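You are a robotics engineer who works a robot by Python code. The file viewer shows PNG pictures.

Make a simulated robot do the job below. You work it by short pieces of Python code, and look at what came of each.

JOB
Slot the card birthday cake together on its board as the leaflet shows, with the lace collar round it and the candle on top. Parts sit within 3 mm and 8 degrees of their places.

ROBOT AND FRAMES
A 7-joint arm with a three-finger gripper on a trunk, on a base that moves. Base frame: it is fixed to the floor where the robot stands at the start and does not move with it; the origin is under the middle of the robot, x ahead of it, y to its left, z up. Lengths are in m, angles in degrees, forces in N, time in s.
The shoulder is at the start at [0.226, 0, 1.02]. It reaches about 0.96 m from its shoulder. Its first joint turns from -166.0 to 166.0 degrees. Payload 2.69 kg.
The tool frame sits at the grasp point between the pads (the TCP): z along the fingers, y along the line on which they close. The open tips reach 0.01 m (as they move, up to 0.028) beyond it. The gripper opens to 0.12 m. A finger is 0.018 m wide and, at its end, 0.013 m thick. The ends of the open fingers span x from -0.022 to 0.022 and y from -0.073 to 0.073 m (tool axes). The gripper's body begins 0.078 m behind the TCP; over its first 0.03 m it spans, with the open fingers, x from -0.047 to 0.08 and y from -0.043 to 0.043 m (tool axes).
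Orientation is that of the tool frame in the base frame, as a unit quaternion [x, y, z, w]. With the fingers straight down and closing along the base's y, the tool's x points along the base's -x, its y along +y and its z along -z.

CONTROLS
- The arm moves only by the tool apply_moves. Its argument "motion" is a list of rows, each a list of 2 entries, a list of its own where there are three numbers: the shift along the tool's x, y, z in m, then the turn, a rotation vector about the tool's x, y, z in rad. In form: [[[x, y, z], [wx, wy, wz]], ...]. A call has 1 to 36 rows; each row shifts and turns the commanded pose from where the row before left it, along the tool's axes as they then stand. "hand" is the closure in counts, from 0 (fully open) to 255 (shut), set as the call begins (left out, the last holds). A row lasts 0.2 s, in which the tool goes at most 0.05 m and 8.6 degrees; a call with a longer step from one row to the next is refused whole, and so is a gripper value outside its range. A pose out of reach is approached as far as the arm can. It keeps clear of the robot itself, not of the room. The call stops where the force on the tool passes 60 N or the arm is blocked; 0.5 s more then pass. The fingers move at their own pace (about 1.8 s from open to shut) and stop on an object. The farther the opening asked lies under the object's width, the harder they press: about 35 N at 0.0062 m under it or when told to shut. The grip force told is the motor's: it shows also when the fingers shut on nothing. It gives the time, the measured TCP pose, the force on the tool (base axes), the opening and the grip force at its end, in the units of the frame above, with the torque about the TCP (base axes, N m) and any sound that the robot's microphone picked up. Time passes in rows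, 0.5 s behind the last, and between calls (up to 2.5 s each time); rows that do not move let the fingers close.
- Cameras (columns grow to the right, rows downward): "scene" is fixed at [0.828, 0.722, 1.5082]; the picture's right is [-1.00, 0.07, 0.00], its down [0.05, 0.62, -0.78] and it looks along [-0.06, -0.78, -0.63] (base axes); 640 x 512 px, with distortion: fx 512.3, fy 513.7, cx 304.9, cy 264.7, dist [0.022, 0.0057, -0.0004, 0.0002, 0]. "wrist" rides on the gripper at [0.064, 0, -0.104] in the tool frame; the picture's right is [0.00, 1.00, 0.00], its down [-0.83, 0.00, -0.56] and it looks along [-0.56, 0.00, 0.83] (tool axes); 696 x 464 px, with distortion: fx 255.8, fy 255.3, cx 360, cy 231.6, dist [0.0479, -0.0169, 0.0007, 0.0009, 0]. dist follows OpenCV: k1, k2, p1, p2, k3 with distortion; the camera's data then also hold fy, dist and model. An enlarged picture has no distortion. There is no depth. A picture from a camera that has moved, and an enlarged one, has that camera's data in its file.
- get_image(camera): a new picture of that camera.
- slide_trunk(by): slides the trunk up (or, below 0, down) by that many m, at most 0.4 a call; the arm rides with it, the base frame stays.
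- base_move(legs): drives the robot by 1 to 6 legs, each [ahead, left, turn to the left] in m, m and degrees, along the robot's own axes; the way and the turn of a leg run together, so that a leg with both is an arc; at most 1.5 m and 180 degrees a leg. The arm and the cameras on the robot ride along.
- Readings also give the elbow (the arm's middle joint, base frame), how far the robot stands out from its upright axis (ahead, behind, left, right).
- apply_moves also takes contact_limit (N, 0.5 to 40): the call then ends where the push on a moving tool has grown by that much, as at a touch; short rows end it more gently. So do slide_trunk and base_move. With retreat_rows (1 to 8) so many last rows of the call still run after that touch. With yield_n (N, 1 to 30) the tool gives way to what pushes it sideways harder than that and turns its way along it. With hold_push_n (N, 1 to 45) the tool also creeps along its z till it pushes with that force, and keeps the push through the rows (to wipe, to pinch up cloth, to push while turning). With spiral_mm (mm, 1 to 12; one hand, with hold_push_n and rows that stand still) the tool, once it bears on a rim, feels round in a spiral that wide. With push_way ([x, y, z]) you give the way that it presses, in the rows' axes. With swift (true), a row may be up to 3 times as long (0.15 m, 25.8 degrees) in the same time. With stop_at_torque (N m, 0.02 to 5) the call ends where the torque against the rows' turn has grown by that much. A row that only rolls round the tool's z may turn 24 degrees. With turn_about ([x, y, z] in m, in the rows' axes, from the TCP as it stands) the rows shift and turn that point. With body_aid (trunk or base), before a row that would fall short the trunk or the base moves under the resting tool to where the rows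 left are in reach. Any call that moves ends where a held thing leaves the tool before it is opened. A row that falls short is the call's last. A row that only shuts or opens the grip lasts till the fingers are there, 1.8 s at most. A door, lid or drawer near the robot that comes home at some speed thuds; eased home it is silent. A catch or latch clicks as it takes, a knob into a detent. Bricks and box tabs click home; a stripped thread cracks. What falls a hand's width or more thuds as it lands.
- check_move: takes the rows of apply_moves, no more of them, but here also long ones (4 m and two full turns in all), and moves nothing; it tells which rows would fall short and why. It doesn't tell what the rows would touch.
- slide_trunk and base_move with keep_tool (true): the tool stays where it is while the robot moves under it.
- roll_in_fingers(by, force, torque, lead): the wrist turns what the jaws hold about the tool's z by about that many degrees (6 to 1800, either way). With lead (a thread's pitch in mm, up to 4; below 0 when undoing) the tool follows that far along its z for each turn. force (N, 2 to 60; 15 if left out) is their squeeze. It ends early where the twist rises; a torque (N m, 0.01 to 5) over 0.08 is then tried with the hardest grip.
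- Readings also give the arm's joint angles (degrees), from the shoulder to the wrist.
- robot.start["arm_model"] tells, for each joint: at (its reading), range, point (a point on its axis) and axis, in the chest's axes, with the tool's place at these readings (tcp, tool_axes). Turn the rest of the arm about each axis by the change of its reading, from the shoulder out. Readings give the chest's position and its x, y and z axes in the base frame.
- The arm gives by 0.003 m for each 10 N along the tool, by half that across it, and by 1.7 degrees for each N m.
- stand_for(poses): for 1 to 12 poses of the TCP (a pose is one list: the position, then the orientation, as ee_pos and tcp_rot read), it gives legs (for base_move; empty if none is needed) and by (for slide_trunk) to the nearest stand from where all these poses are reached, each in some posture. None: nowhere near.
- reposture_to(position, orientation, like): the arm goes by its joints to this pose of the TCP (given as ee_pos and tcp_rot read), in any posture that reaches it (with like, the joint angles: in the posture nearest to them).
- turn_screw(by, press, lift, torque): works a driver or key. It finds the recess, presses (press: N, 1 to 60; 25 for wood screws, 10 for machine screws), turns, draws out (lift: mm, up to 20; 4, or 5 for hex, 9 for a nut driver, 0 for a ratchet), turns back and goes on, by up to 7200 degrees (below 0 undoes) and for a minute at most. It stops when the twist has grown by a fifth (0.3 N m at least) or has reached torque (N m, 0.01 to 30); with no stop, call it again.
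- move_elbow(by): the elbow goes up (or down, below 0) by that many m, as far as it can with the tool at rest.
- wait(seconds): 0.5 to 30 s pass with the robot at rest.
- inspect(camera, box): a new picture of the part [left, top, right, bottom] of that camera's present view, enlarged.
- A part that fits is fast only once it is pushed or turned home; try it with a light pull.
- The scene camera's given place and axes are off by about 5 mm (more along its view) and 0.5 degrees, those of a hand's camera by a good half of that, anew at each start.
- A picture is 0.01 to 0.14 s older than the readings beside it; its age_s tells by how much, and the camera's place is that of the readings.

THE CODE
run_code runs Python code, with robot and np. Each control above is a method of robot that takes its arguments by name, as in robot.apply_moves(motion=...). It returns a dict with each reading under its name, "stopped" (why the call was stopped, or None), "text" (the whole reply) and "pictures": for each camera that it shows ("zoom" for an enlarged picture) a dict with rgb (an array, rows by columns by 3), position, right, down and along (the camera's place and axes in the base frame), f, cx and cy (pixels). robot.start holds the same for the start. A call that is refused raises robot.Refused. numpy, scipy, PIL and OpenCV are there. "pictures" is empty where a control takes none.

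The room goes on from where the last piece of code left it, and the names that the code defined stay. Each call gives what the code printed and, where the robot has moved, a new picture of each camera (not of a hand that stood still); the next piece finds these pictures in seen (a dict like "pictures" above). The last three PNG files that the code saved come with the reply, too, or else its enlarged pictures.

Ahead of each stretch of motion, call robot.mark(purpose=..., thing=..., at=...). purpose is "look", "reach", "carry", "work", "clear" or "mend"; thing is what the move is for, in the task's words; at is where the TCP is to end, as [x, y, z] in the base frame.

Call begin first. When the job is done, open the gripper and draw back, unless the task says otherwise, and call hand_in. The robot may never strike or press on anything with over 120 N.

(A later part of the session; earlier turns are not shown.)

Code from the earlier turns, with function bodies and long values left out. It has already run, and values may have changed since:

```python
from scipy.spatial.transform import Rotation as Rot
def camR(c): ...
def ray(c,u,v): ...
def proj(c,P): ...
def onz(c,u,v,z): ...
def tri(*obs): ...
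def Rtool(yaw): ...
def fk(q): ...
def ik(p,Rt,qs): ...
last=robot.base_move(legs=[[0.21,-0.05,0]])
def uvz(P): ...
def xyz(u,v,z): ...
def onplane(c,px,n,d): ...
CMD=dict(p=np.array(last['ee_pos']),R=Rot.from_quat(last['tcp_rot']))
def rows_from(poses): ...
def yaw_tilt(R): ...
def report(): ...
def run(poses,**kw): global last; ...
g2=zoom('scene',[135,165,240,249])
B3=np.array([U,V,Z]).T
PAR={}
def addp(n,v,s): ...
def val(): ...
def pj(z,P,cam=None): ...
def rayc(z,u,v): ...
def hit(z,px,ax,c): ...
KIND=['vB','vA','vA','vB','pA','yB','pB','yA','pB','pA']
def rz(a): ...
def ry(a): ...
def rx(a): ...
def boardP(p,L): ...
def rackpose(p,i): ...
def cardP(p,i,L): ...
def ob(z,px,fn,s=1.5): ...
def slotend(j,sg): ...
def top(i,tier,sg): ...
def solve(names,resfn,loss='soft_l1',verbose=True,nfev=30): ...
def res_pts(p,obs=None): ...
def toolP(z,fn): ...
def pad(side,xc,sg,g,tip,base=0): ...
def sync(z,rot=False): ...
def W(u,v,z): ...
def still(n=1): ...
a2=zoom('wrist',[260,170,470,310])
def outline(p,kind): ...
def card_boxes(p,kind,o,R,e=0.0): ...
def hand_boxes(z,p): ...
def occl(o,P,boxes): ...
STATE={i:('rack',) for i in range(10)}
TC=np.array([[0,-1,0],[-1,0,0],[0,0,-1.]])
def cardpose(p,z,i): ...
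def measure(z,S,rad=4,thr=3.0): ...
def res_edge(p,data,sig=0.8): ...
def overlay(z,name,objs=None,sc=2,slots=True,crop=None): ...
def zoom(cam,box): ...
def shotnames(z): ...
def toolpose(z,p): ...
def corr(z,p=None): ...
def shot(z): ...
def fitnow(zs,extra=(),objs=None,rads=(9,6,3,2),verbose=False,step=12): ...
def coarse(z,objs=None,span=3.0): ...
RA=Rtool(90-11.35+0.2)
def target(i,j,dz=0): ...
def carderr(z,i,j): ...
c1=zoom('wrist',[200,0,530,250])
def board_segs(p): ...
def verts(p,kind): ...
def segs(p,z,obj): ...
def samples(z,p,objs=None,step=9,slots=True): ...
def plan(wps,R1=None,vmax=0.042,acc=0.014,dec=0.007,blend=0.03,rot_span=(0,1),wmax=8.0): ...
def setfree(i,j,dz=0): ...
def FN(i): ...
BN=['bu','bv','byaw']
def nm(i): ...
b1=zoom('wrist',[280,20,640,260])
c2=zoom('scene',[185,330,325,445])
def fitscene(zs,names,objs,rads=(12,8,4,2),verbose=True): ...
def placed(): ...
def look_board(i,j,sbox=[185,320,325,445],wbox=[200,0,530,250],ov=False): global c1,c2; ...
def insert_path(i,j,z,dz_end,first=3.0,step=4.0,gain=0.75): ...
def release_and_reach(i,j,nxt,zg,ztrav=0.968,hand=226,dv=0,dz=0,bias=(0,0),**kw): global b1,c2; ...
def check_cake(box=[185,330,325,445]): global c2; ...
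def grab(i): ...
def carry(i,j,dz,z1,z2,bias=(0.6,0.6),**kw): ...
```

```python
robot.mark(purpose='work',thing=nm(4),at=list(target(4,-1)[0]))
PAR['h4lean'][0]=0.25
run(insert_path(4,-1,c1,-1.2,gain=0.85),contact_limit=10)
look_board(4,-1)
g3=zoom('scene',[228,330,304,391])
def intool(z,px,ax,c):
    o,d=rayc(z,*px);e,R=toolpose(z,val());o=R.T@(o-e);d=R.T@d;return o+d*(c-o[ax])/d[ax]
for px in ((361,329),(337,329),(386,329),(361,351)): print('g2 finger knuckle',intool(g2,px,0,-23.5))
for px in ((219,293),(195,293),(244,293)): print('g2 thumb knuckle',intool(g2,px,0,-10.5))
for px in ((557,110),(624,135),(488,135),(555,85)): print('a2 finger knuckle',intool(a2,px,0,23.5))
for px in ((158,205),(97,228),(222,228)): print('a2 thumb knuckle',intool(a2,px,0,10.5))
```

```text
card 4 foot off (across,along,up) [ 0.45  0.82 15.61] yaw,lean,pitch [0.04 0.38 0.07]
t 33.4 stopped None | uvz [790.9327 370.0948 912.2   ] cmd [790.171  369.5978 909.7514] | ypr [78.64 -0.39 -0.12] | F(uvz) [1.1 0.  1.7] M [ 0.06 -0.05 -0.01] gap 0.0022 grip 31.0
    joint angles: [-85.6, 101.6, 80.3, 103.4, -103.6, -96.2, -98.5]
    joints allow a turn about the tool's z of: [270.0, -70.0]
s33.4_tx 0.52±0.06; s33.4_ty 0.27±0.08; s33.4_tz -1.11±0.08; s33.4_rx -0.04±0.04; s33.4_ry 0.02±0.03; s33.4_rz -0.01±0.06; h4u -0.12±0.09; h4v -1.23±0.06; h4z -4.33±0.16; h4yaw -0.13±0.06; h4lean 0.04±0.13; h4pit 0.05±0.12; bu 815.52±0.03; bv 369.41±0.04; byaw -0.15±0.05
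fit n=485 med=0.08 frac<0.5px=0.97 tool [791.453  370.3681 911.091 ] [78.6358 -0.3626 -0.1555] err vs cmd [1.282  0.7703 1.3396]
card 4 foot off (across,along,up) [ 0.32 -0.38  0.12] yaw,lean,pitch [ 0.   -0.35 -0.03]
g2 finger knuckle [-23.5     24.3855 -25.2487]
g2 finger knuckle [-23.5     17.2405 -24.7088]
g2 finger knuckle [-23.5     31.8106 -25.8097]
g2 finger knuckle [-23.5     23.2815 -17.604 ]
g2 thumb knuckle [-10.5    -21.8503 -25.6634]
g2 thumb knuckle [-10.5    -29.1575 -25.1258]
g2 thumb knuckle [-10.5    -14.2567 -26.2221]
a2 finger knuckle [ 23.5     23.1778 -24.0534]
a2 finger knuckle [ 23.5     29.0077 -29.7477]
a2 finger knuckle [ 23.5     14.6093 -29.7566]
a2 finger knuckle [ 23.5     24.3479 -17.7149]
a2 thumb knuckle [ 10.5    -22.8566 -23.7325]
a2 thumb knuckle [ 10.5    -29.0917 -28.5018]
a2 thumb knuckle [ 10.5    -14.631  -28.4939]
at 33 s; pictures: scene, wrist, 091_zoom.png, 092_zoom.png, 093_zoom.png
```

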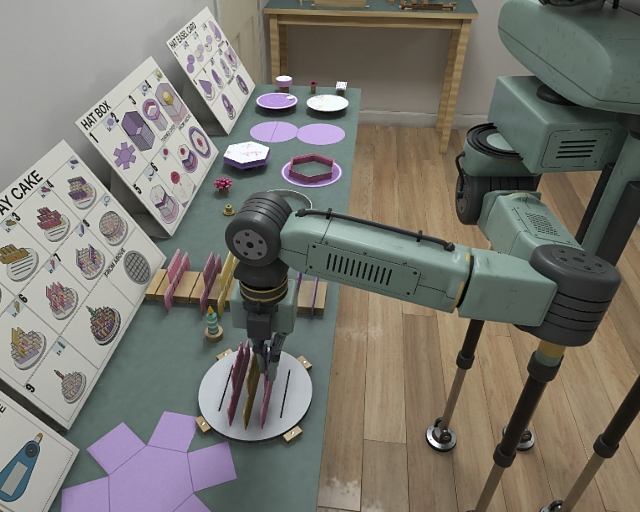

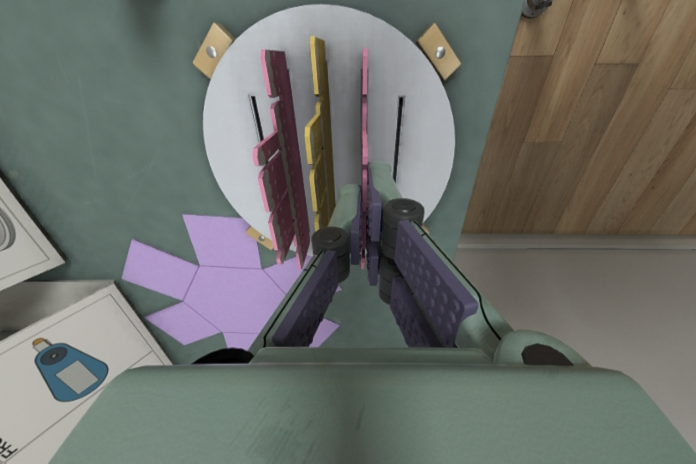

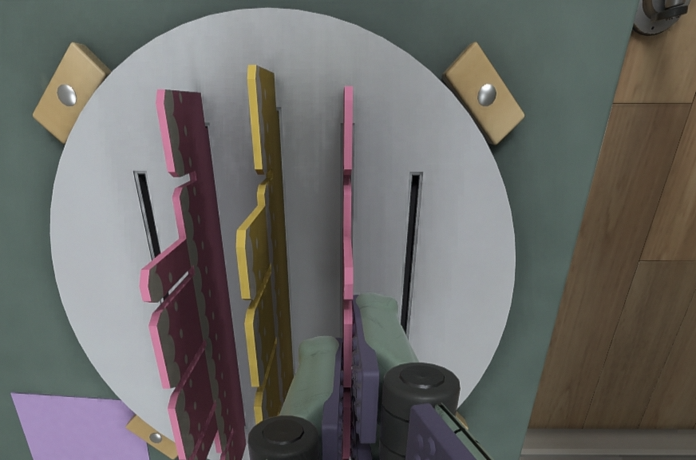

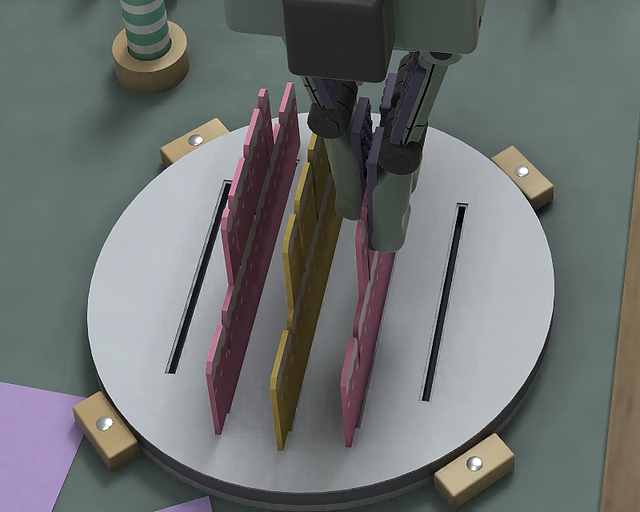

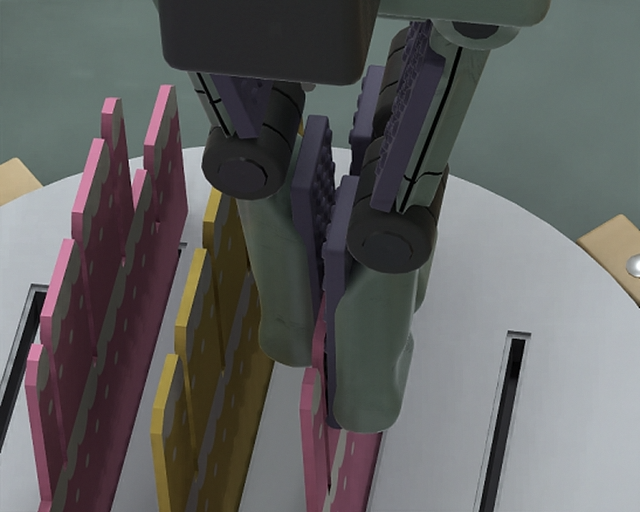

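```python
print(intool(g3,(387,252),0,-23.5),intool(g3,(240,175),0,-10.5),intool(g3,(328,429),0,-22),intool(g3,(326,250),0,-22))
tipc=27+(intool(g3,(387,252),0,-23.5)[2]+intool(g3,(240,175),0,-10.5)[2])/2+25.45;print('tip closed',tipc)
assert 22<tipc<27
release_and_reach(4,-1,2,871.5-10.5+tipc-0.7,bias=(-0.4,1.0));check_cake()
```

```text
[-23.5     13.9852 -25.1321] [-10.5    -13.8532 -25.9422] [-22.       1.421   25.9838] [-22.       3.1129 -22.2845]
tip closed 26.91287663932418
t 33.9 stopped None | uvz [791.2862 369.3498 910.1   ] cmd [790.171  369.5978 909.7514] | ypr [78.64 -0.39 -0.12] | F(uvz) [0.4 0.7 0.2] M [0.01 0.01 0.  ] gap 0.0138 grip 0.1
    mean force: [0.0, 0.12, 0.59]
    joint angles: [-85.6, 101.5, 80.4, 103.5, -103.5, -96.1, -98.5]
    joints allow a turn about the tool's z of: [270.0, -70.0]
14 every row is in reach
t 37.2 stopped None | uvz [814.4324 138.6942 887.9   ] cmd [812.9284 138.3969 887.2129] | ypr [78.8   0.15  0.18] | F(uvz) [-0.2  1.  -0.1] M [ 0.02 -0.01  0.03] gap 0.0138 grip 0.0
    joint angles: [-68.1, 104.3, 80.6, 123.5, -107.0, -89.9, -135.4]
    joints allow a turn about the tool's z of: [310.0, -40.0]
fit n=157 med=0.07 frac<0.5px=0.97 tool [813.5467 138.8083 887.9378] [78.6648  0.0174  0.1617] err vs cmd [0.6183 0.4114 0.7249]
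card at 812.5283561832063 139.3969100883083
fit n=431 med=0.05 frac<0.5px=0.98
board [np.float64(815.52), np.float64(369.38), np.float64(-0.16)]
4 pA [-23.68, -0.22, 0.11, 0.01, 0.02, 0.1]
7 yA [0.34, -0.24, 0.13, 0.01, 0.01, 0.02]
9 pA [24.31, 0.27, -0.08, 0.02, 0.01, -0.04]
at 37 s; pictures: scene, wrist, 098_zoom.png, 099_zoom.png
```

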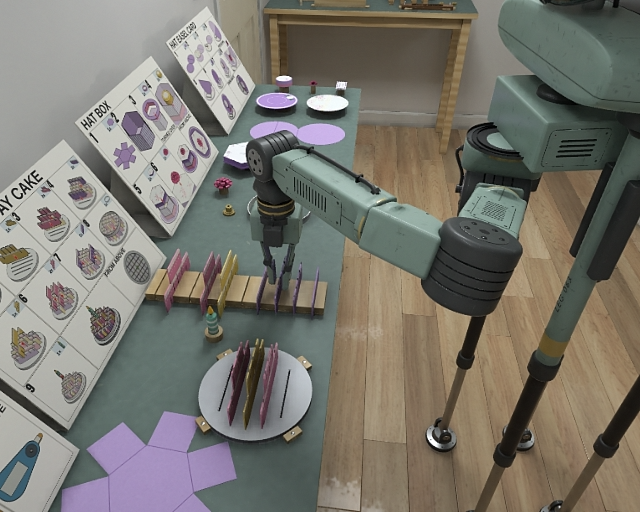

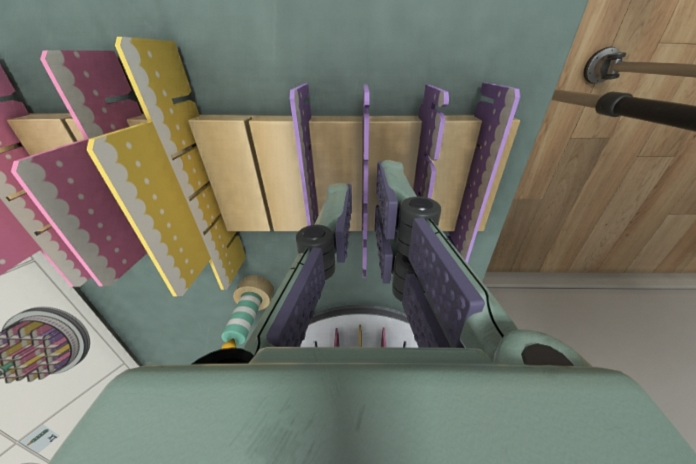

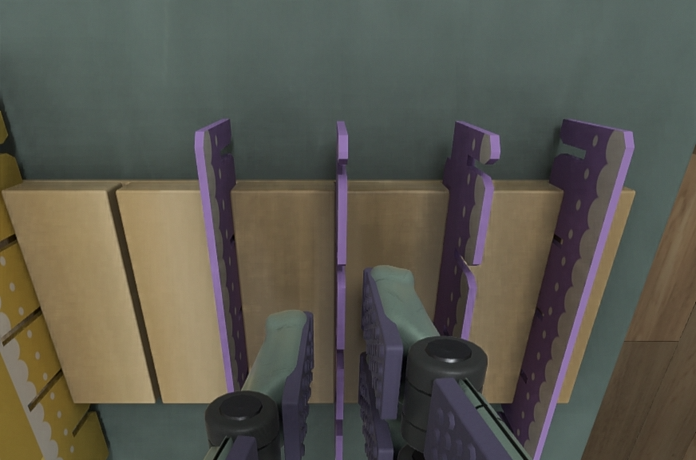

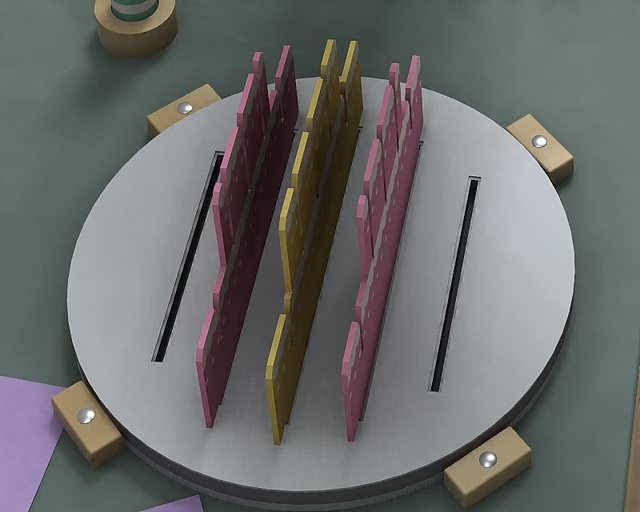

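```python
HN=grab(2)
carry(2,2,15,0.972,0.985,blend=0.025,bias=(0.8,0.7))
look_board(2,2)
```

```text
t 38.1 stopped None | uvz [814.3146 138.7725 887.9   ] cmd [812.9284 138.3969 887.2129] | ypr [78.8   0.23  0.1 ] | F(uvz) [-0.5  0.2  0.6] M [0.02 0.02 0.04] gap 0.0023 grip 31.6
    mean force: [-0.14, -0.13, -0.19]
    joint angles: [-68.1, 104.3, 80.6, 123.5, -107.1, -89.9, -135.4]
    joints allow a turn about the tool's z of: [310.0, -40.0]
fit n=122 med=0.09 frac<0.5px=0.96 tool [813.3521 138.896  887.9695] [78.6909  0.1133  0.1364] err vs cmd [0.4238 0.4991 0.7567]
in hand [ -0.7543   0.4695 -16.4203] -0.1114021187729525
15 every row is in reach
t 41.4 stopped None | uvz [863.2797 370.4396 904.9   ] cmd [862.7774 368.0449 903.0139] | ypr [78.8   0.15  0.18] | F(uvz) [-0.6  0.2  0.2] M [-0.01 -0.03  0.03] gap 0.0023 grip 30.7
    joint angles: [-73.3, 99.3, 81.5, 91.3, -99.5, -98.3, -98.2]
    joints allow a turn about the tool's z of: [270.0, -70.0]
s41.4_tx 0.71±0.06; s41.4_ty -0.95±0.07; s41.4_tz -0.51±0.09; s41.4_rx -0.04±0.04; s41.4_ry -0.08±0.04; s41.4_rz -0.19±0.05; h2u -0.08±0.07; h2v 0.52±0.09; h2z -16.31±0.21; h2yaw -0.12±0.09; h2lean 0.61±0.17; h2pit -0.08±0.24; bu 815.52±0.02; bv 369.42±0.04; byaw -0.16±0.03
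fit n=551 med=0.10 frac<0.5px=0.95 tool [863.9856 369.4915 904.3853] [78.6188  0.073   0.1187] err vs cmd [1.2082 1.4466 1.3714]
card 2 foot off (across,along,up) [-0.17  0.77 16.48] yaw,lean,pitch [0.01 0.71 0.02]
at 41 s; pictures: scene, wrist, 102_zoom.png, 105_zoom.png, 106_zoom.png
```

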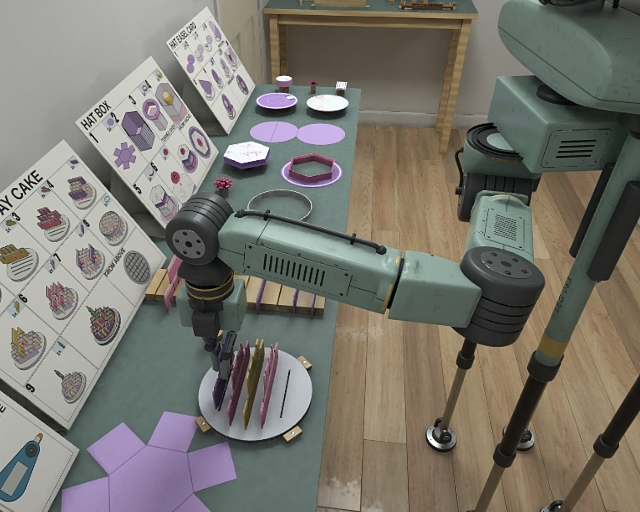

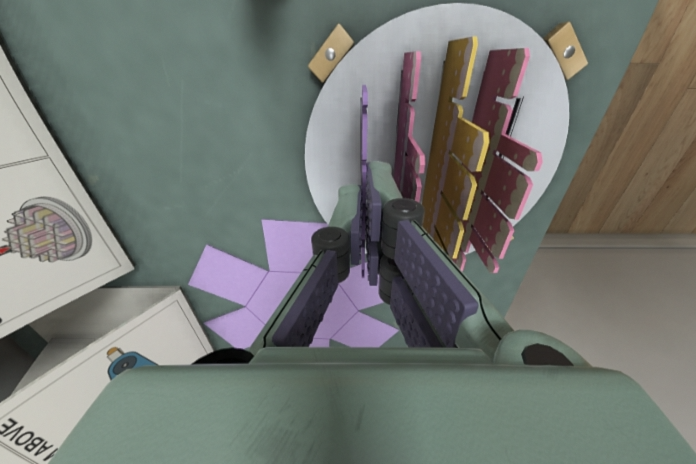

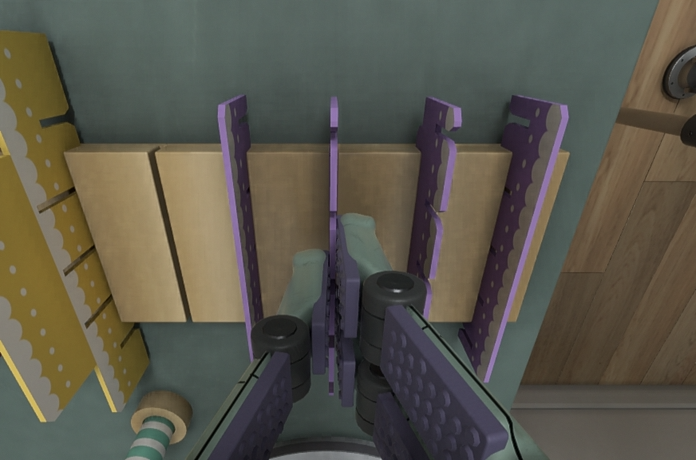

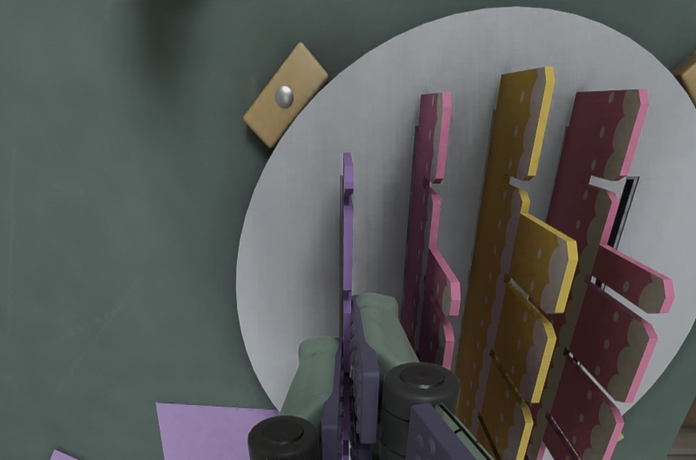

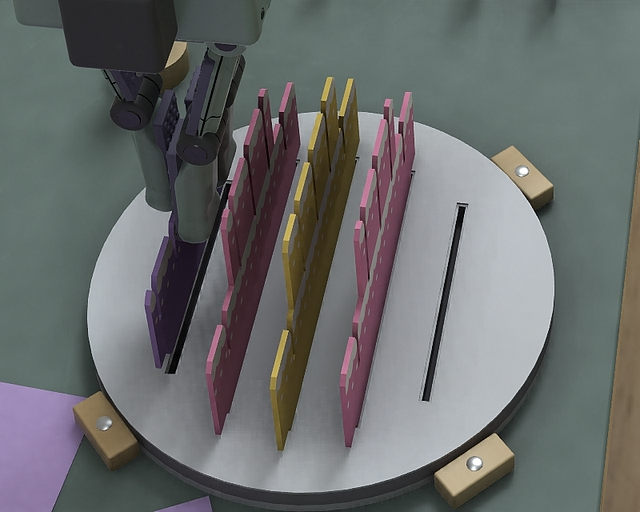

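```python
def insert_lin(i,j,z,dz_end,first=3.0,step=4.0,gain=1.0,aim=(0,0)):
    d=carderr(z,i,j);p=val();Rb=rz(p['byaw'])@(rz(-90) if KIND[i][1]=='B' else np.eye(3))
    a=CMD['p']+B3@(Rb@np.array([(aim[0]-d[0])*gain,(aim[1]-d[1])*gain,0]))/1000
    L=d[2]-first-dz_end;n=max(1,int(np.ceil(L/step)))
    return [(np.r_[a[:2],target(i,j,dz)[0][2]],CMD['R']) for dz in np.linspace(d[2]-first,dz_end,n+1)]
robot.mark(purpose='work',thing=nm(2),at=list(target(2,2)[0]))
run(insert_lin(2,2,c1,-1.2,first=4,gain=0.6),contact_limit=10)
look_board(2,2,wbox=[270,0,600,250])
```

```text
card 2 foot off (across,along,up) [-0.17  0.77 16.48] yaw,lean,pitch [0.01 0.71 0.02]
t 42.8 stopped None | uvz [863.1441 368.0665 887.6   ] cmd [862.8789 367.5832 886.7043] | ypr [78.8   0.15  0.18] | F(uvz) [-0.3 -0.1 -0.1] M [ 0.01 -0.01 -0.01] gap 0.0023 grip 31.1
    joint angles: [-73.6, 98.6, 83.1, 92.2, -98.9, -96.6, -98.5]
    joints allow a turn about the tool's z of: [270.0, -70.0]
s42.8_tx 0.96±0.05; s42.8_ty 0.77±0.07; s42.8_tz 0.29±0.08; s42.8_rx -0.05±0.04; s42.8_ry -0.09±0.03; s42.8_rz -0.17±0.05; h2u -0.07±0.07; h2v 0.54±0.09; h2z -16.23±0.21; h2yaw -0.05±0.09; h2lean -0.02±0.29; h2pit -0.16±0.24; bu 815.52±0.02; bv 369.42±0.04; byaw -0.15±0.03
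fit n=541 med=0.10 frac<0.5px=0.93 tool [864.0997 368.8401 887.8914] [78.6341  0.0711  0.1073] err vs cmd [1.2208 1.2569 1.1871]
card 2 foot off (across,along,up) [0.39 0.06 0.07] yaw,lean,pitch [ 0.09  0.07 -0.07]
at 43 s; pictures: scene, wrist, 109_zoom.png, 110_zoom.png
```

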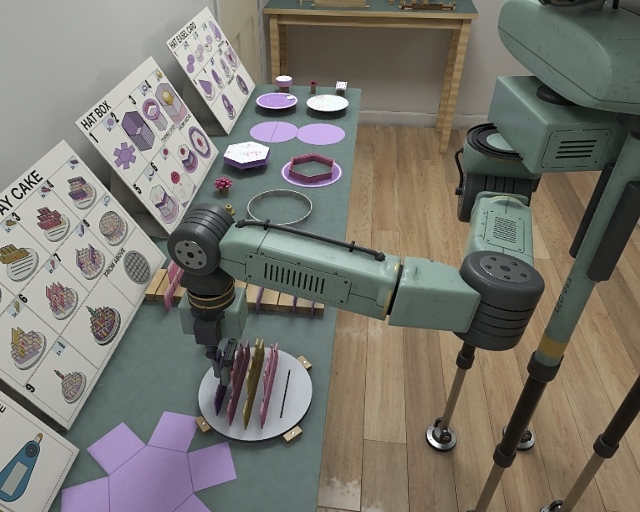

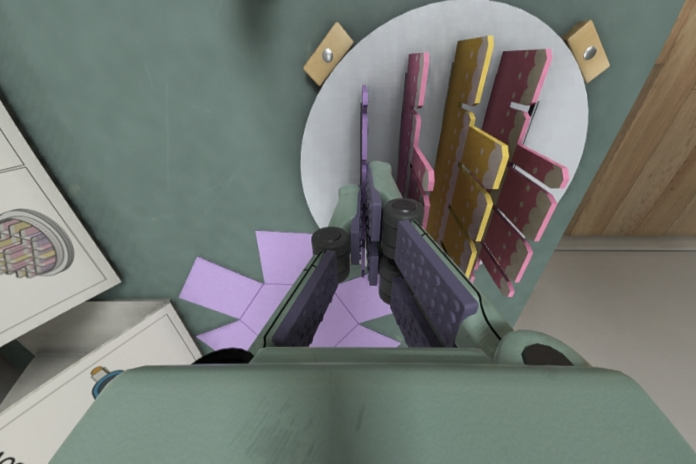

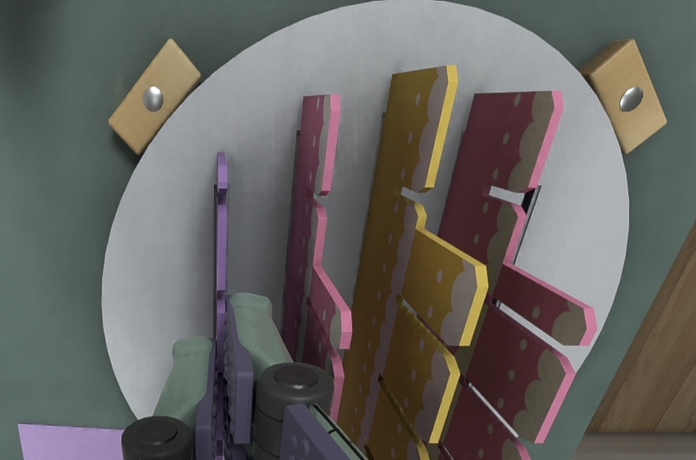

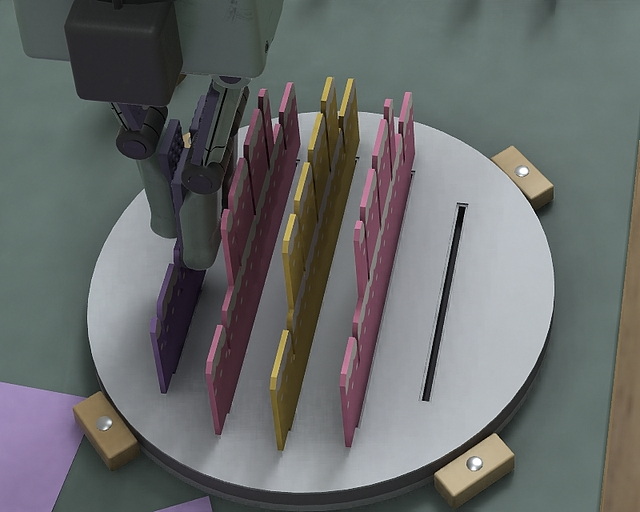

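```python
release_and_reach(2,2,1,887.2,hand=236,bias=(0.5,0.5));check_cake()
```

```text
t 43.4 stopped None | uvz [863.0461 368.0468 887.6   ] cmd [862.8789 367.5832 886.7043] | ypr [78.8   0.15  0.18] | F(uvz) [-0.5 -1.3  0.7] M [-0.02  0.01  0.01] gap 0.0083 grip 0.0
    mean force: [-0.02, -0.18, 0.29]
    joint angles: [-73.6, 98.6, 83.1, 92.3, -98.9, -96.6, -98.5]
    joints allow a turn about the tool's z of: [270.0, -70.0]
15 every row is in reach
t 46.7 stopped None | uvz [780.0131 139.9449 888.5   ] cmd [777.9859 138.9162 887.2   ] | ypr [78.8   0.15  0.18] | F(uvz) [0.2 0.5 0. ] M [-0.01 -0.   -0.01] gap 0.0083 grip 0.0
    joint angles: [-73.1, 104.5, 78.7, 129.6, -108.3, -89.4, -136.7]
    joints allow a turn about the tool's z of: [310.0, -40.0]
fit n=125 med=0.06 frac<0.5px=0.99 tool [778.26   139.0711 887.4162] [78.673   0.024   0.1562] err vs cmd [0.2742 0.1549 0.2162]
card at 778.4858611894351 139.41623894872512
fit n=442 med=0.05 frac<0.5px=0.97
board [np.float64(815.52), np.float64(369.38), np.float64(-0.15)]
2 vA [48.44, -0.04, 0.05, 0.01, -0.01, -0.04]
4 pA [-23.68, -0.22, 0.09, 0.01, 0.04, 0.1]
7 yA [0.34, -0.23, 0.12, -0.0, 0.01, 0.03]
9 pA [24.31, 0.27, -0.08, 0.01, 0.02, -0.03]
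at 47 s; pictures: scene, wrist, 115_zoom.png, 116_zoom.png
```

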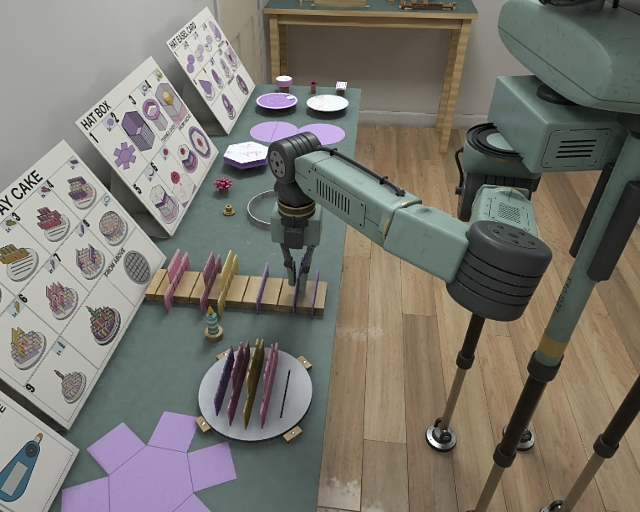

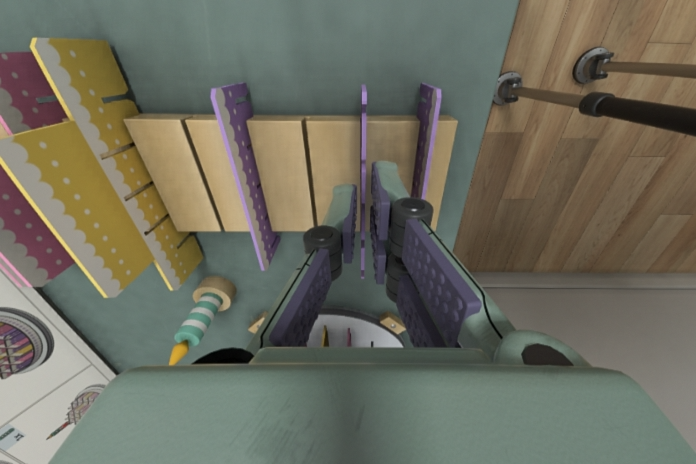

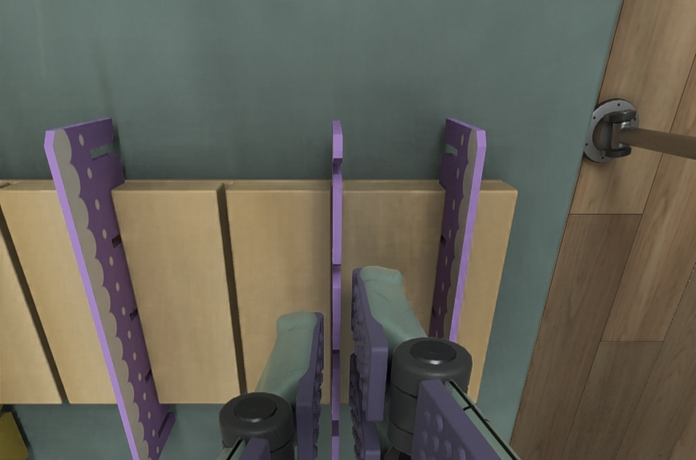

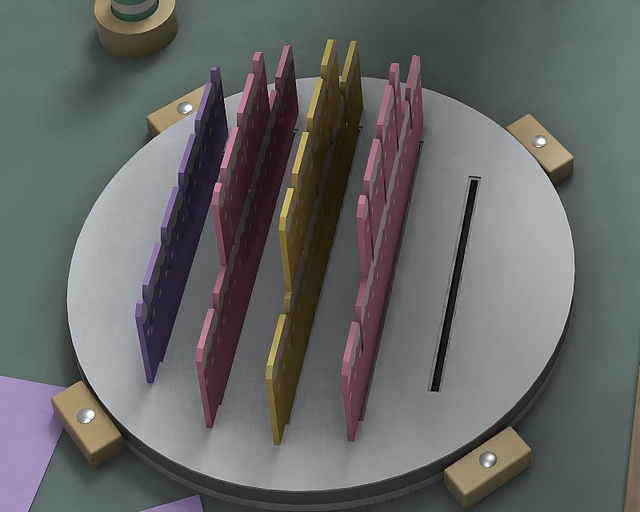

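```python
HN=grab(1);PAR['h1lean'][0]=0.4
carry(1,-2,15,0.945,0.950,blend=0.025,bias=(1.3,1.1))
look_board(1,-2,wbox=[130,0,460,250])
```

```text
t 47.5 stopped None | uvz [780.0131 139.9449 888.7   ] cmd [777.9859 138.9162 887.2   ] | ypr [78.8   0.16  0.02] | F(uvz) [ 0.5  0.8 -0.9] M [ 0.02 -0.01 -0.01] gap 0.002 grip 30.9
    mean force: [0.04, 0.26, 0.05]
    joint angles: [-73.1, 104.5, 78.6, 129.6, -108.3, -89.4, -136.7]
    joints allow a turn about the tool's z of: [310.0, -40.0]
fit n=75 med=0.08 frac<0.5px=1.00 tool [778.3594 139.144  887.6891] [78.6411  0.0857  0.0914] err vs cmd [0.3736 0.2278 0.4891]
in hand [  0.1657   0.2518 -16.1371] -0.07271234711965364
13 every row is in reach
t 50.4 stopped None | uvz [766.1432 370.6266 901.8   ] cmd [766.122  368.1299 902.7313] | ypr [78.64 -0.25  0.06] | F(uvz) [-0.2  0.7  0.3] M [ 0.   -0.02  0.01] gap 0.002 grip 31.7
    joint angles: [-89.7, 100.6, 79.9, 107.8, -103.0, -95.8, -98.6]
    joints allow a turn about the tool's z of: [270.0, -70.0]
s50.4_tx 0.20±0.05; s50.4_ty -0.25±0.07; s50.4_tz 0.92±0.08; s50.4_rx 0.01±0.04; s50.4_ry -0.19±0.03; s50.4_rz -0.08±0.05; h1u -0.16±0.06; h1v 0.31±0.09; h1z -16.05±0.21; h1yaw -0.08±0.08; h1lean -0.23±0.18; h1pit 0.17±0.23; bu 815.52±0.03; bv 369.41±0.04; byaw -0.14±0.04
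fit n=541 med=0.10 frac<0.5px=0.92 tool [766.3475 370.3745 902.7225] [78.562  -0.4408  0.0273] err vs cmd [ 0.2254  2.2446 -0.0088]
card 1 foot off (across,along,up) [-0.72  1.39 15.08] yaw,lean,pitch [-0.03 -0.66  0.29]
at 50 s; pictures: scene, wrist, 119_zoom.png, 122_zoom.png, 123_zoom.png
```

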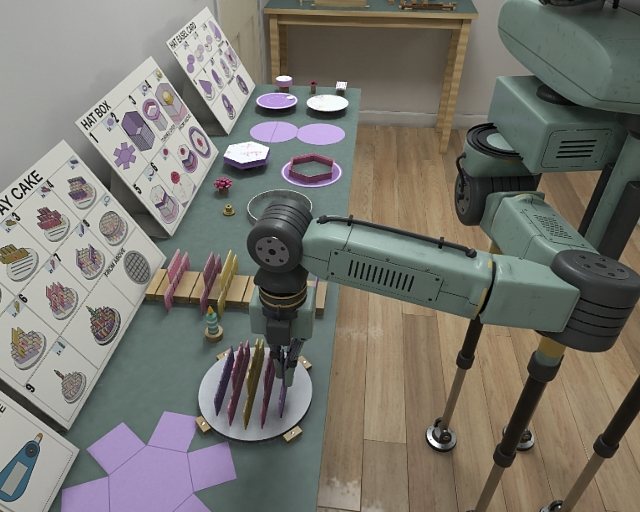

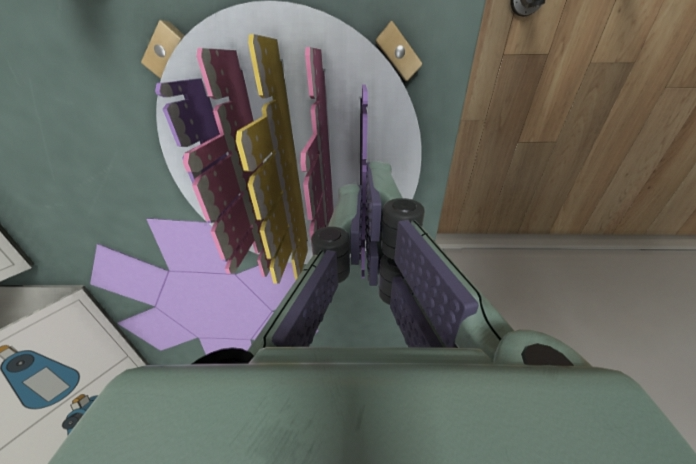

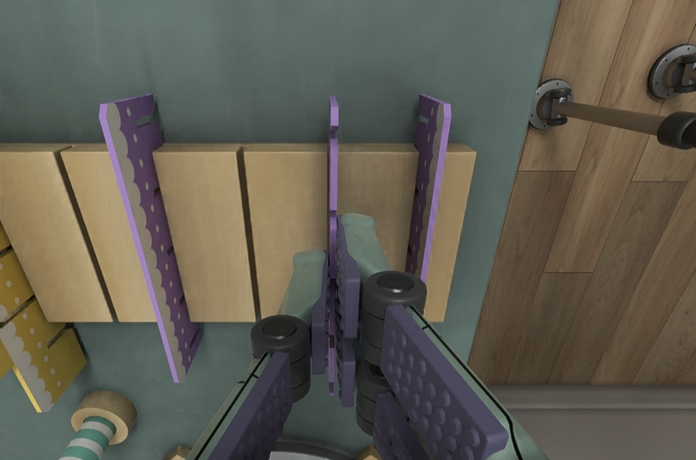

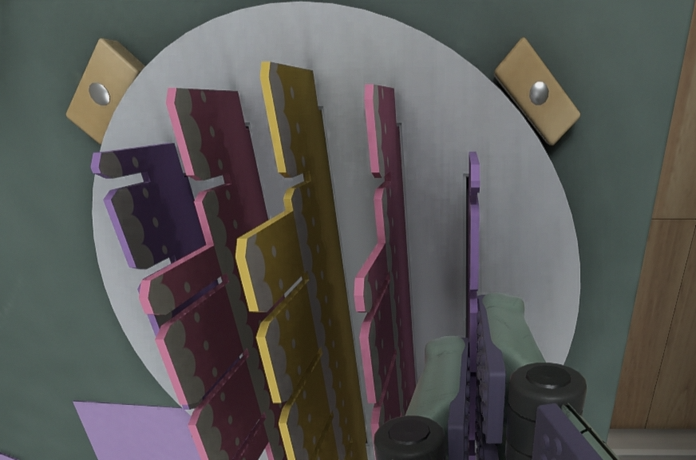

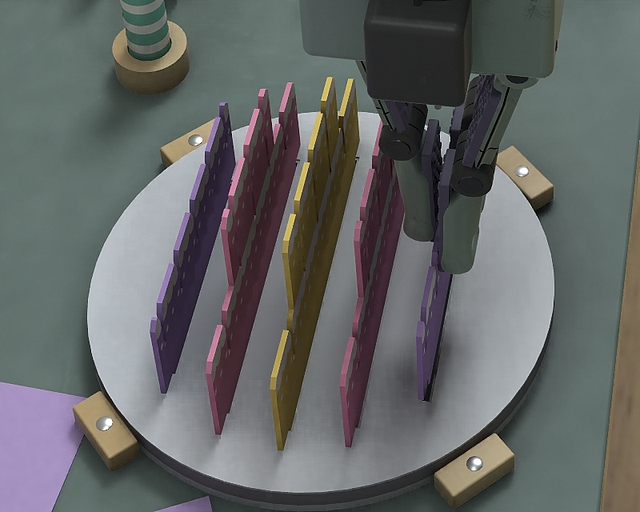

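```python
robot.mark(purpose='work',thing=nm(1),at=list(target(1,-2)[0]))
run(insert_lin(1,-2,c1,-1.2,first=3.5,gain=0.65),contact_limit=10)
look_board(1,-2,wbox=[130,0,460,250])
```

```text
card 1 foot off (across,along,up) [-0.72  1.39 15.08] yaw,lean,pitch [-0.03 -0.66  0.29]
t 51.8 stopped None | uvz [767.7134 368.9019 887.4   ] cmd [766.5871 367.2266 886.4493] | ypr [78.55 -0.41  0.04] | F(uvz) [ 0.5  0.  -0.4] M [ 0.02  0.02 -0.04] gap 0.002 grip 31.2
    joint angles: [-89.6, 99.8, 81.6, 108.5, -101.8, -94.4, -99.0]
    joints allow a turn about the tool's z of: [270.0, -70.0]
s51.8_tx 0.02±0.05; s51.8_ty 0.30±0.07; s51.8_tz 0.44±0.08; s51.8_rx 0.02±0.04; s51.8_ry 0.03±0.03; s51.8_rz 0.03±0.05; h1u -0.15±0.06; h1v 0.26±0.09; h1z -15.85±0.20; h1yaw -0.07±0.08; h1lean -0.01±0.28; h1pit 0.04±0.23; bu 815.68±0.03; bv 369.41±0.04; byaw -0.15±0.04
fit n=516 med=0.10 frac<0.5px=0.88 tool [767.7317 369.1982 887.8418] [78.5842 -0.3898  0.0672] err vs cmd [1.1447 1.9716 1.3924]
card 1 foot off (across,along,up) [0.3  0.09 0.39] yaw,lean,pitch [ 0.01 -0.38  0.19]
at 52 s; pictures: scene, wrist, 126_zoom.png, 127_zoom.png
```

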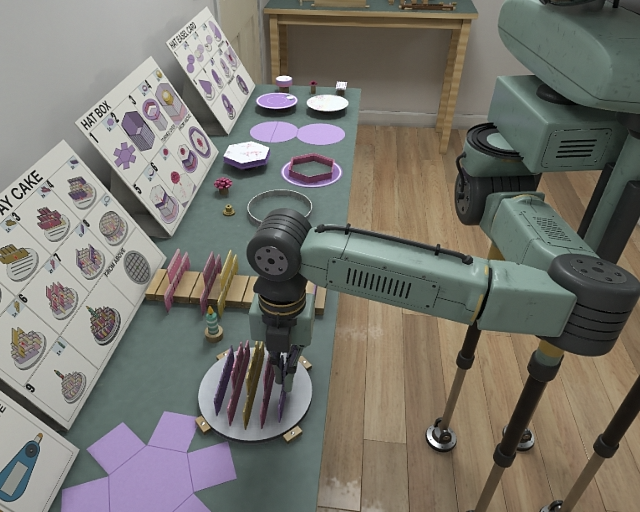

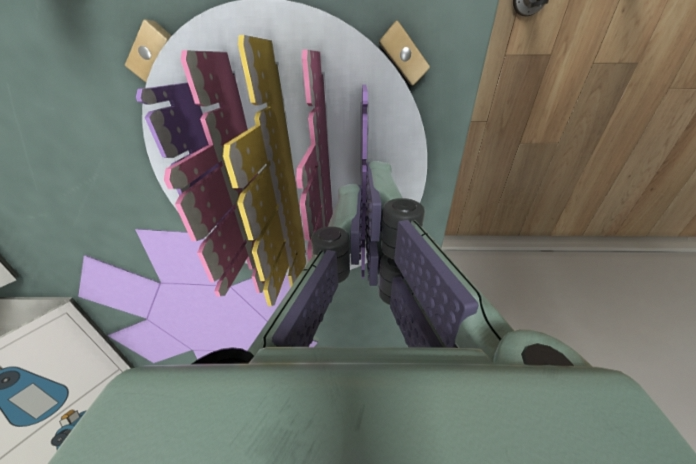

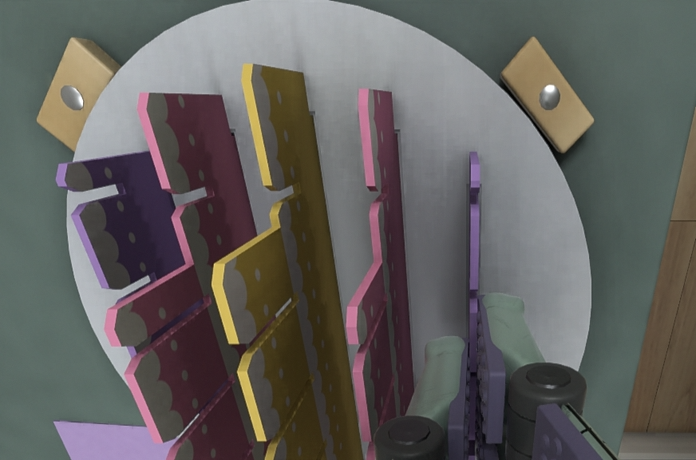

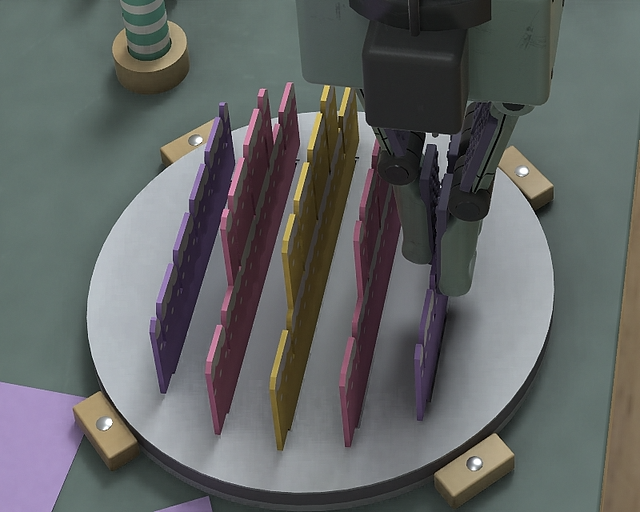

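```python
release_and_reach(1,-2,5,915.8,hand=236,bias=(-0.3,1.0));check_cake()
```

```text
t 52.4 stopped None | uvz [767.635  368.7842 887.3   ] cmd [766.5871 367.2266 886.4493] | ypr [78.56 -0.34  0.13] | F(uvz) [-0.1 -0.   0.3] M [ 0.01 -0.01  0.  ] gap 0.0079 grip 0.0
    mean force: [-0.38, -0.21, 0.26]
    joint angles: [-89.6, 99.8, 81.6, 108.6, -101.8, -94.4, -99.0]
    joints allow a turn about the tool's z of: [270.0, -70.0]
15 every row is in reach
t 55.8 stopped None | uvz [915.4119 139.6865 917.9   ] cmd [915.0261 138.3644 915.8   ] | ypr [78.72  0.   -0.  ] | F(uvz) [-1.1  0.8 -0.1] M [ 0.02  0.   -0.03] gap 0.0079 grip 0.0
    joint angles: [-54.6, 108.5, 85.0, 102.5, -109.2, -90.7, -127.7]
    joints allow a turn about the tool's z of: [300.0, -50.0]
fit n=197 med=0.10 frac<0.5px=0.96 tool [915.0054 138.7343 917.4614] [78.7577 -0.0024  0.0487] err vs cmd [-0.0208  0.3699  1.6614]
card at 914.7261461330318 139.36440308513735
fit n=458 med=0.06 frac<0.5px=0.97
board [np.float64(815.69), np.float64(369.39), np.float64(-0.14)]
1 vA [-47.74, -0.11, 0.05, -0.05, 0.06, 0.0]
2 vA [48.42, -0.04, 0.05, 0.0, -0.02, -0.01]
4 pA [-23.69, -0.19, 0.11, -0.02, 0.02, 0.1]
7 yA [0.32, -0.22, 0.12, -0.01, 0.01, 0.04]
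9 pA [24.31, 0.24, -0.07, -0.01, -0.0, -0.07]
at 56 s; pictures: scene, wrist, 132_zoom.png, 133_zoom.png
```

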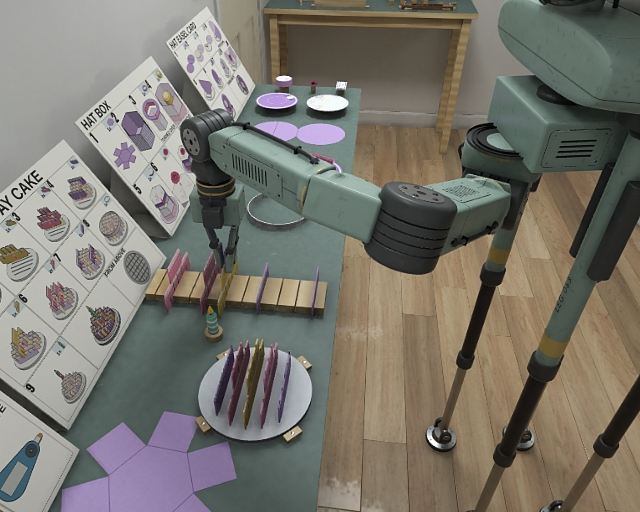

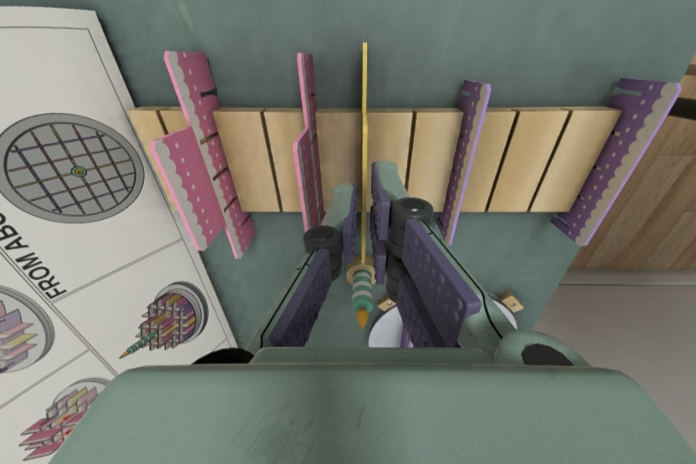

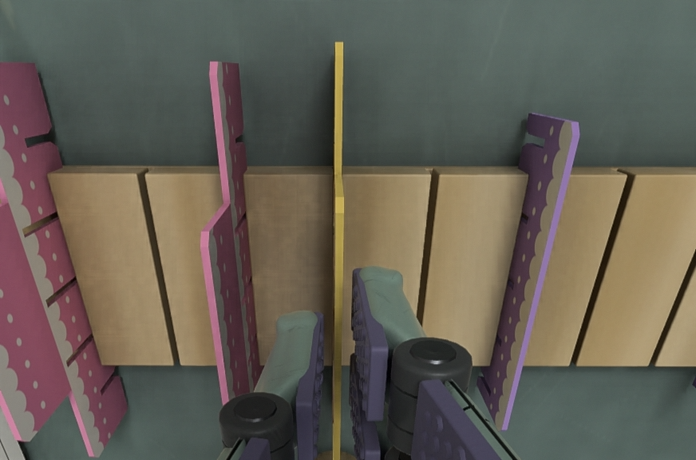

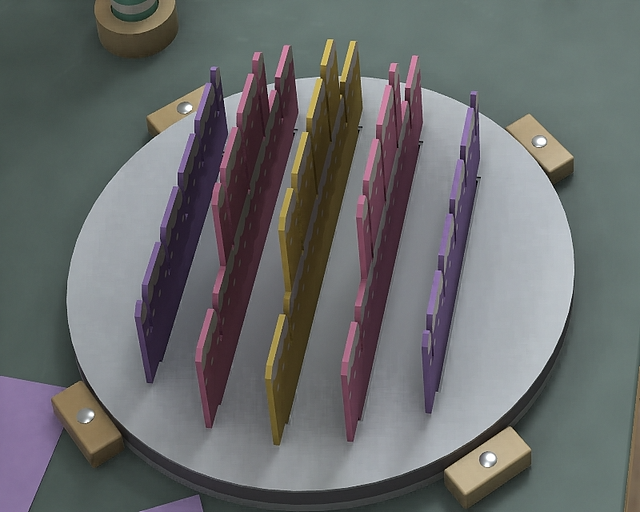

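```python
HN=grab(5)
carry(5,0,81,1.028,1.028,blend=0.025,bias=(1.0,1.2),rot_span=(0.24,0.95),wmax=8.3)
look_board(5,0,sbox=[180,300,335,445],wbox=[215,20,515,240],ov=True)
```

```text
t 56.6 stopped None | uvz [915.3532 139.4708 917.7   ] cmd [915.0261 138.3644 915.8   ] | ypr [78.72  0.   -0.  ] | F(uvz) [ 0.4  0.2 -0.2] M [0.04 0.01 0.  ] gap 0.002 grip 31.9
    mean force: [-0.12, -0.17, 0.0]
    joint angles: [-54.6, 108.5, 85.0, 102.5, -109.2, -90.7, -127.7]
    joints allow a turn about the tool's z of: [300.0, -50.0]
fit n=125 med=0.08 frac<0.5px=0.95 tool [914.9806 138.5263 917.27  ] [78.7531  0.0213 -0.0083] err vs cmd [-0.0455  0.1619  1.47  ]
in hand [ -0.2357   0.8425 -18.6639] 0.012353562143587012
18 every row is in reach
t 60.5 stopped None | uvz [ 815.0373  367.3857 1006.8   ] cmd [ 813.8482  368.1687 1006.3068] | ypr [-11.59  -0.14   0.22] | F(uvz) [-0.2 -0.5 -0.1] M [0.02 0.01 0.04] gap 0.002 grip 31.4
    joint angles: [-79.4, 107.0, 73.0, 92.7, -108.3, -105.4, -6.9]
    joints allow a turn about the tool's z of: [180.0, -70.0]
s60.5_tx 0.34±0.11; s60.5_ty 0.32±0.13; s60.5_tz -0.03±0.11; s60.5_rx -0.14±0.04; s60.5_ry -0.01±0.04; s60.5_rz -0.08±0.05; h5u 0.07±0.09; h5v 1.06±0.07; h5z -18.54±0.16; h5yaw 0.10±0.09; h5lean -0.05±0.10; h5pit -0.11±0.08; bu 815.73±0.03; bv 369.46±0.05; byaw -0.12±0.05
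fit n=639 med=0.10 frac<0.5px=0.93 tool [ 815.3735  367.7106 1006.7738] [-11.6729  -0.1223   0.0791] err vs cmd [ 1.5253 -0.4581  0.4669]
card 5 foot off (across,along,up) [ 1.71  0.74 81.59] yaw,lean,pitch [-0.1   0.06 -0.  ]
at 61 s; pictures: scene, wrist, o1.png, o2.png
```

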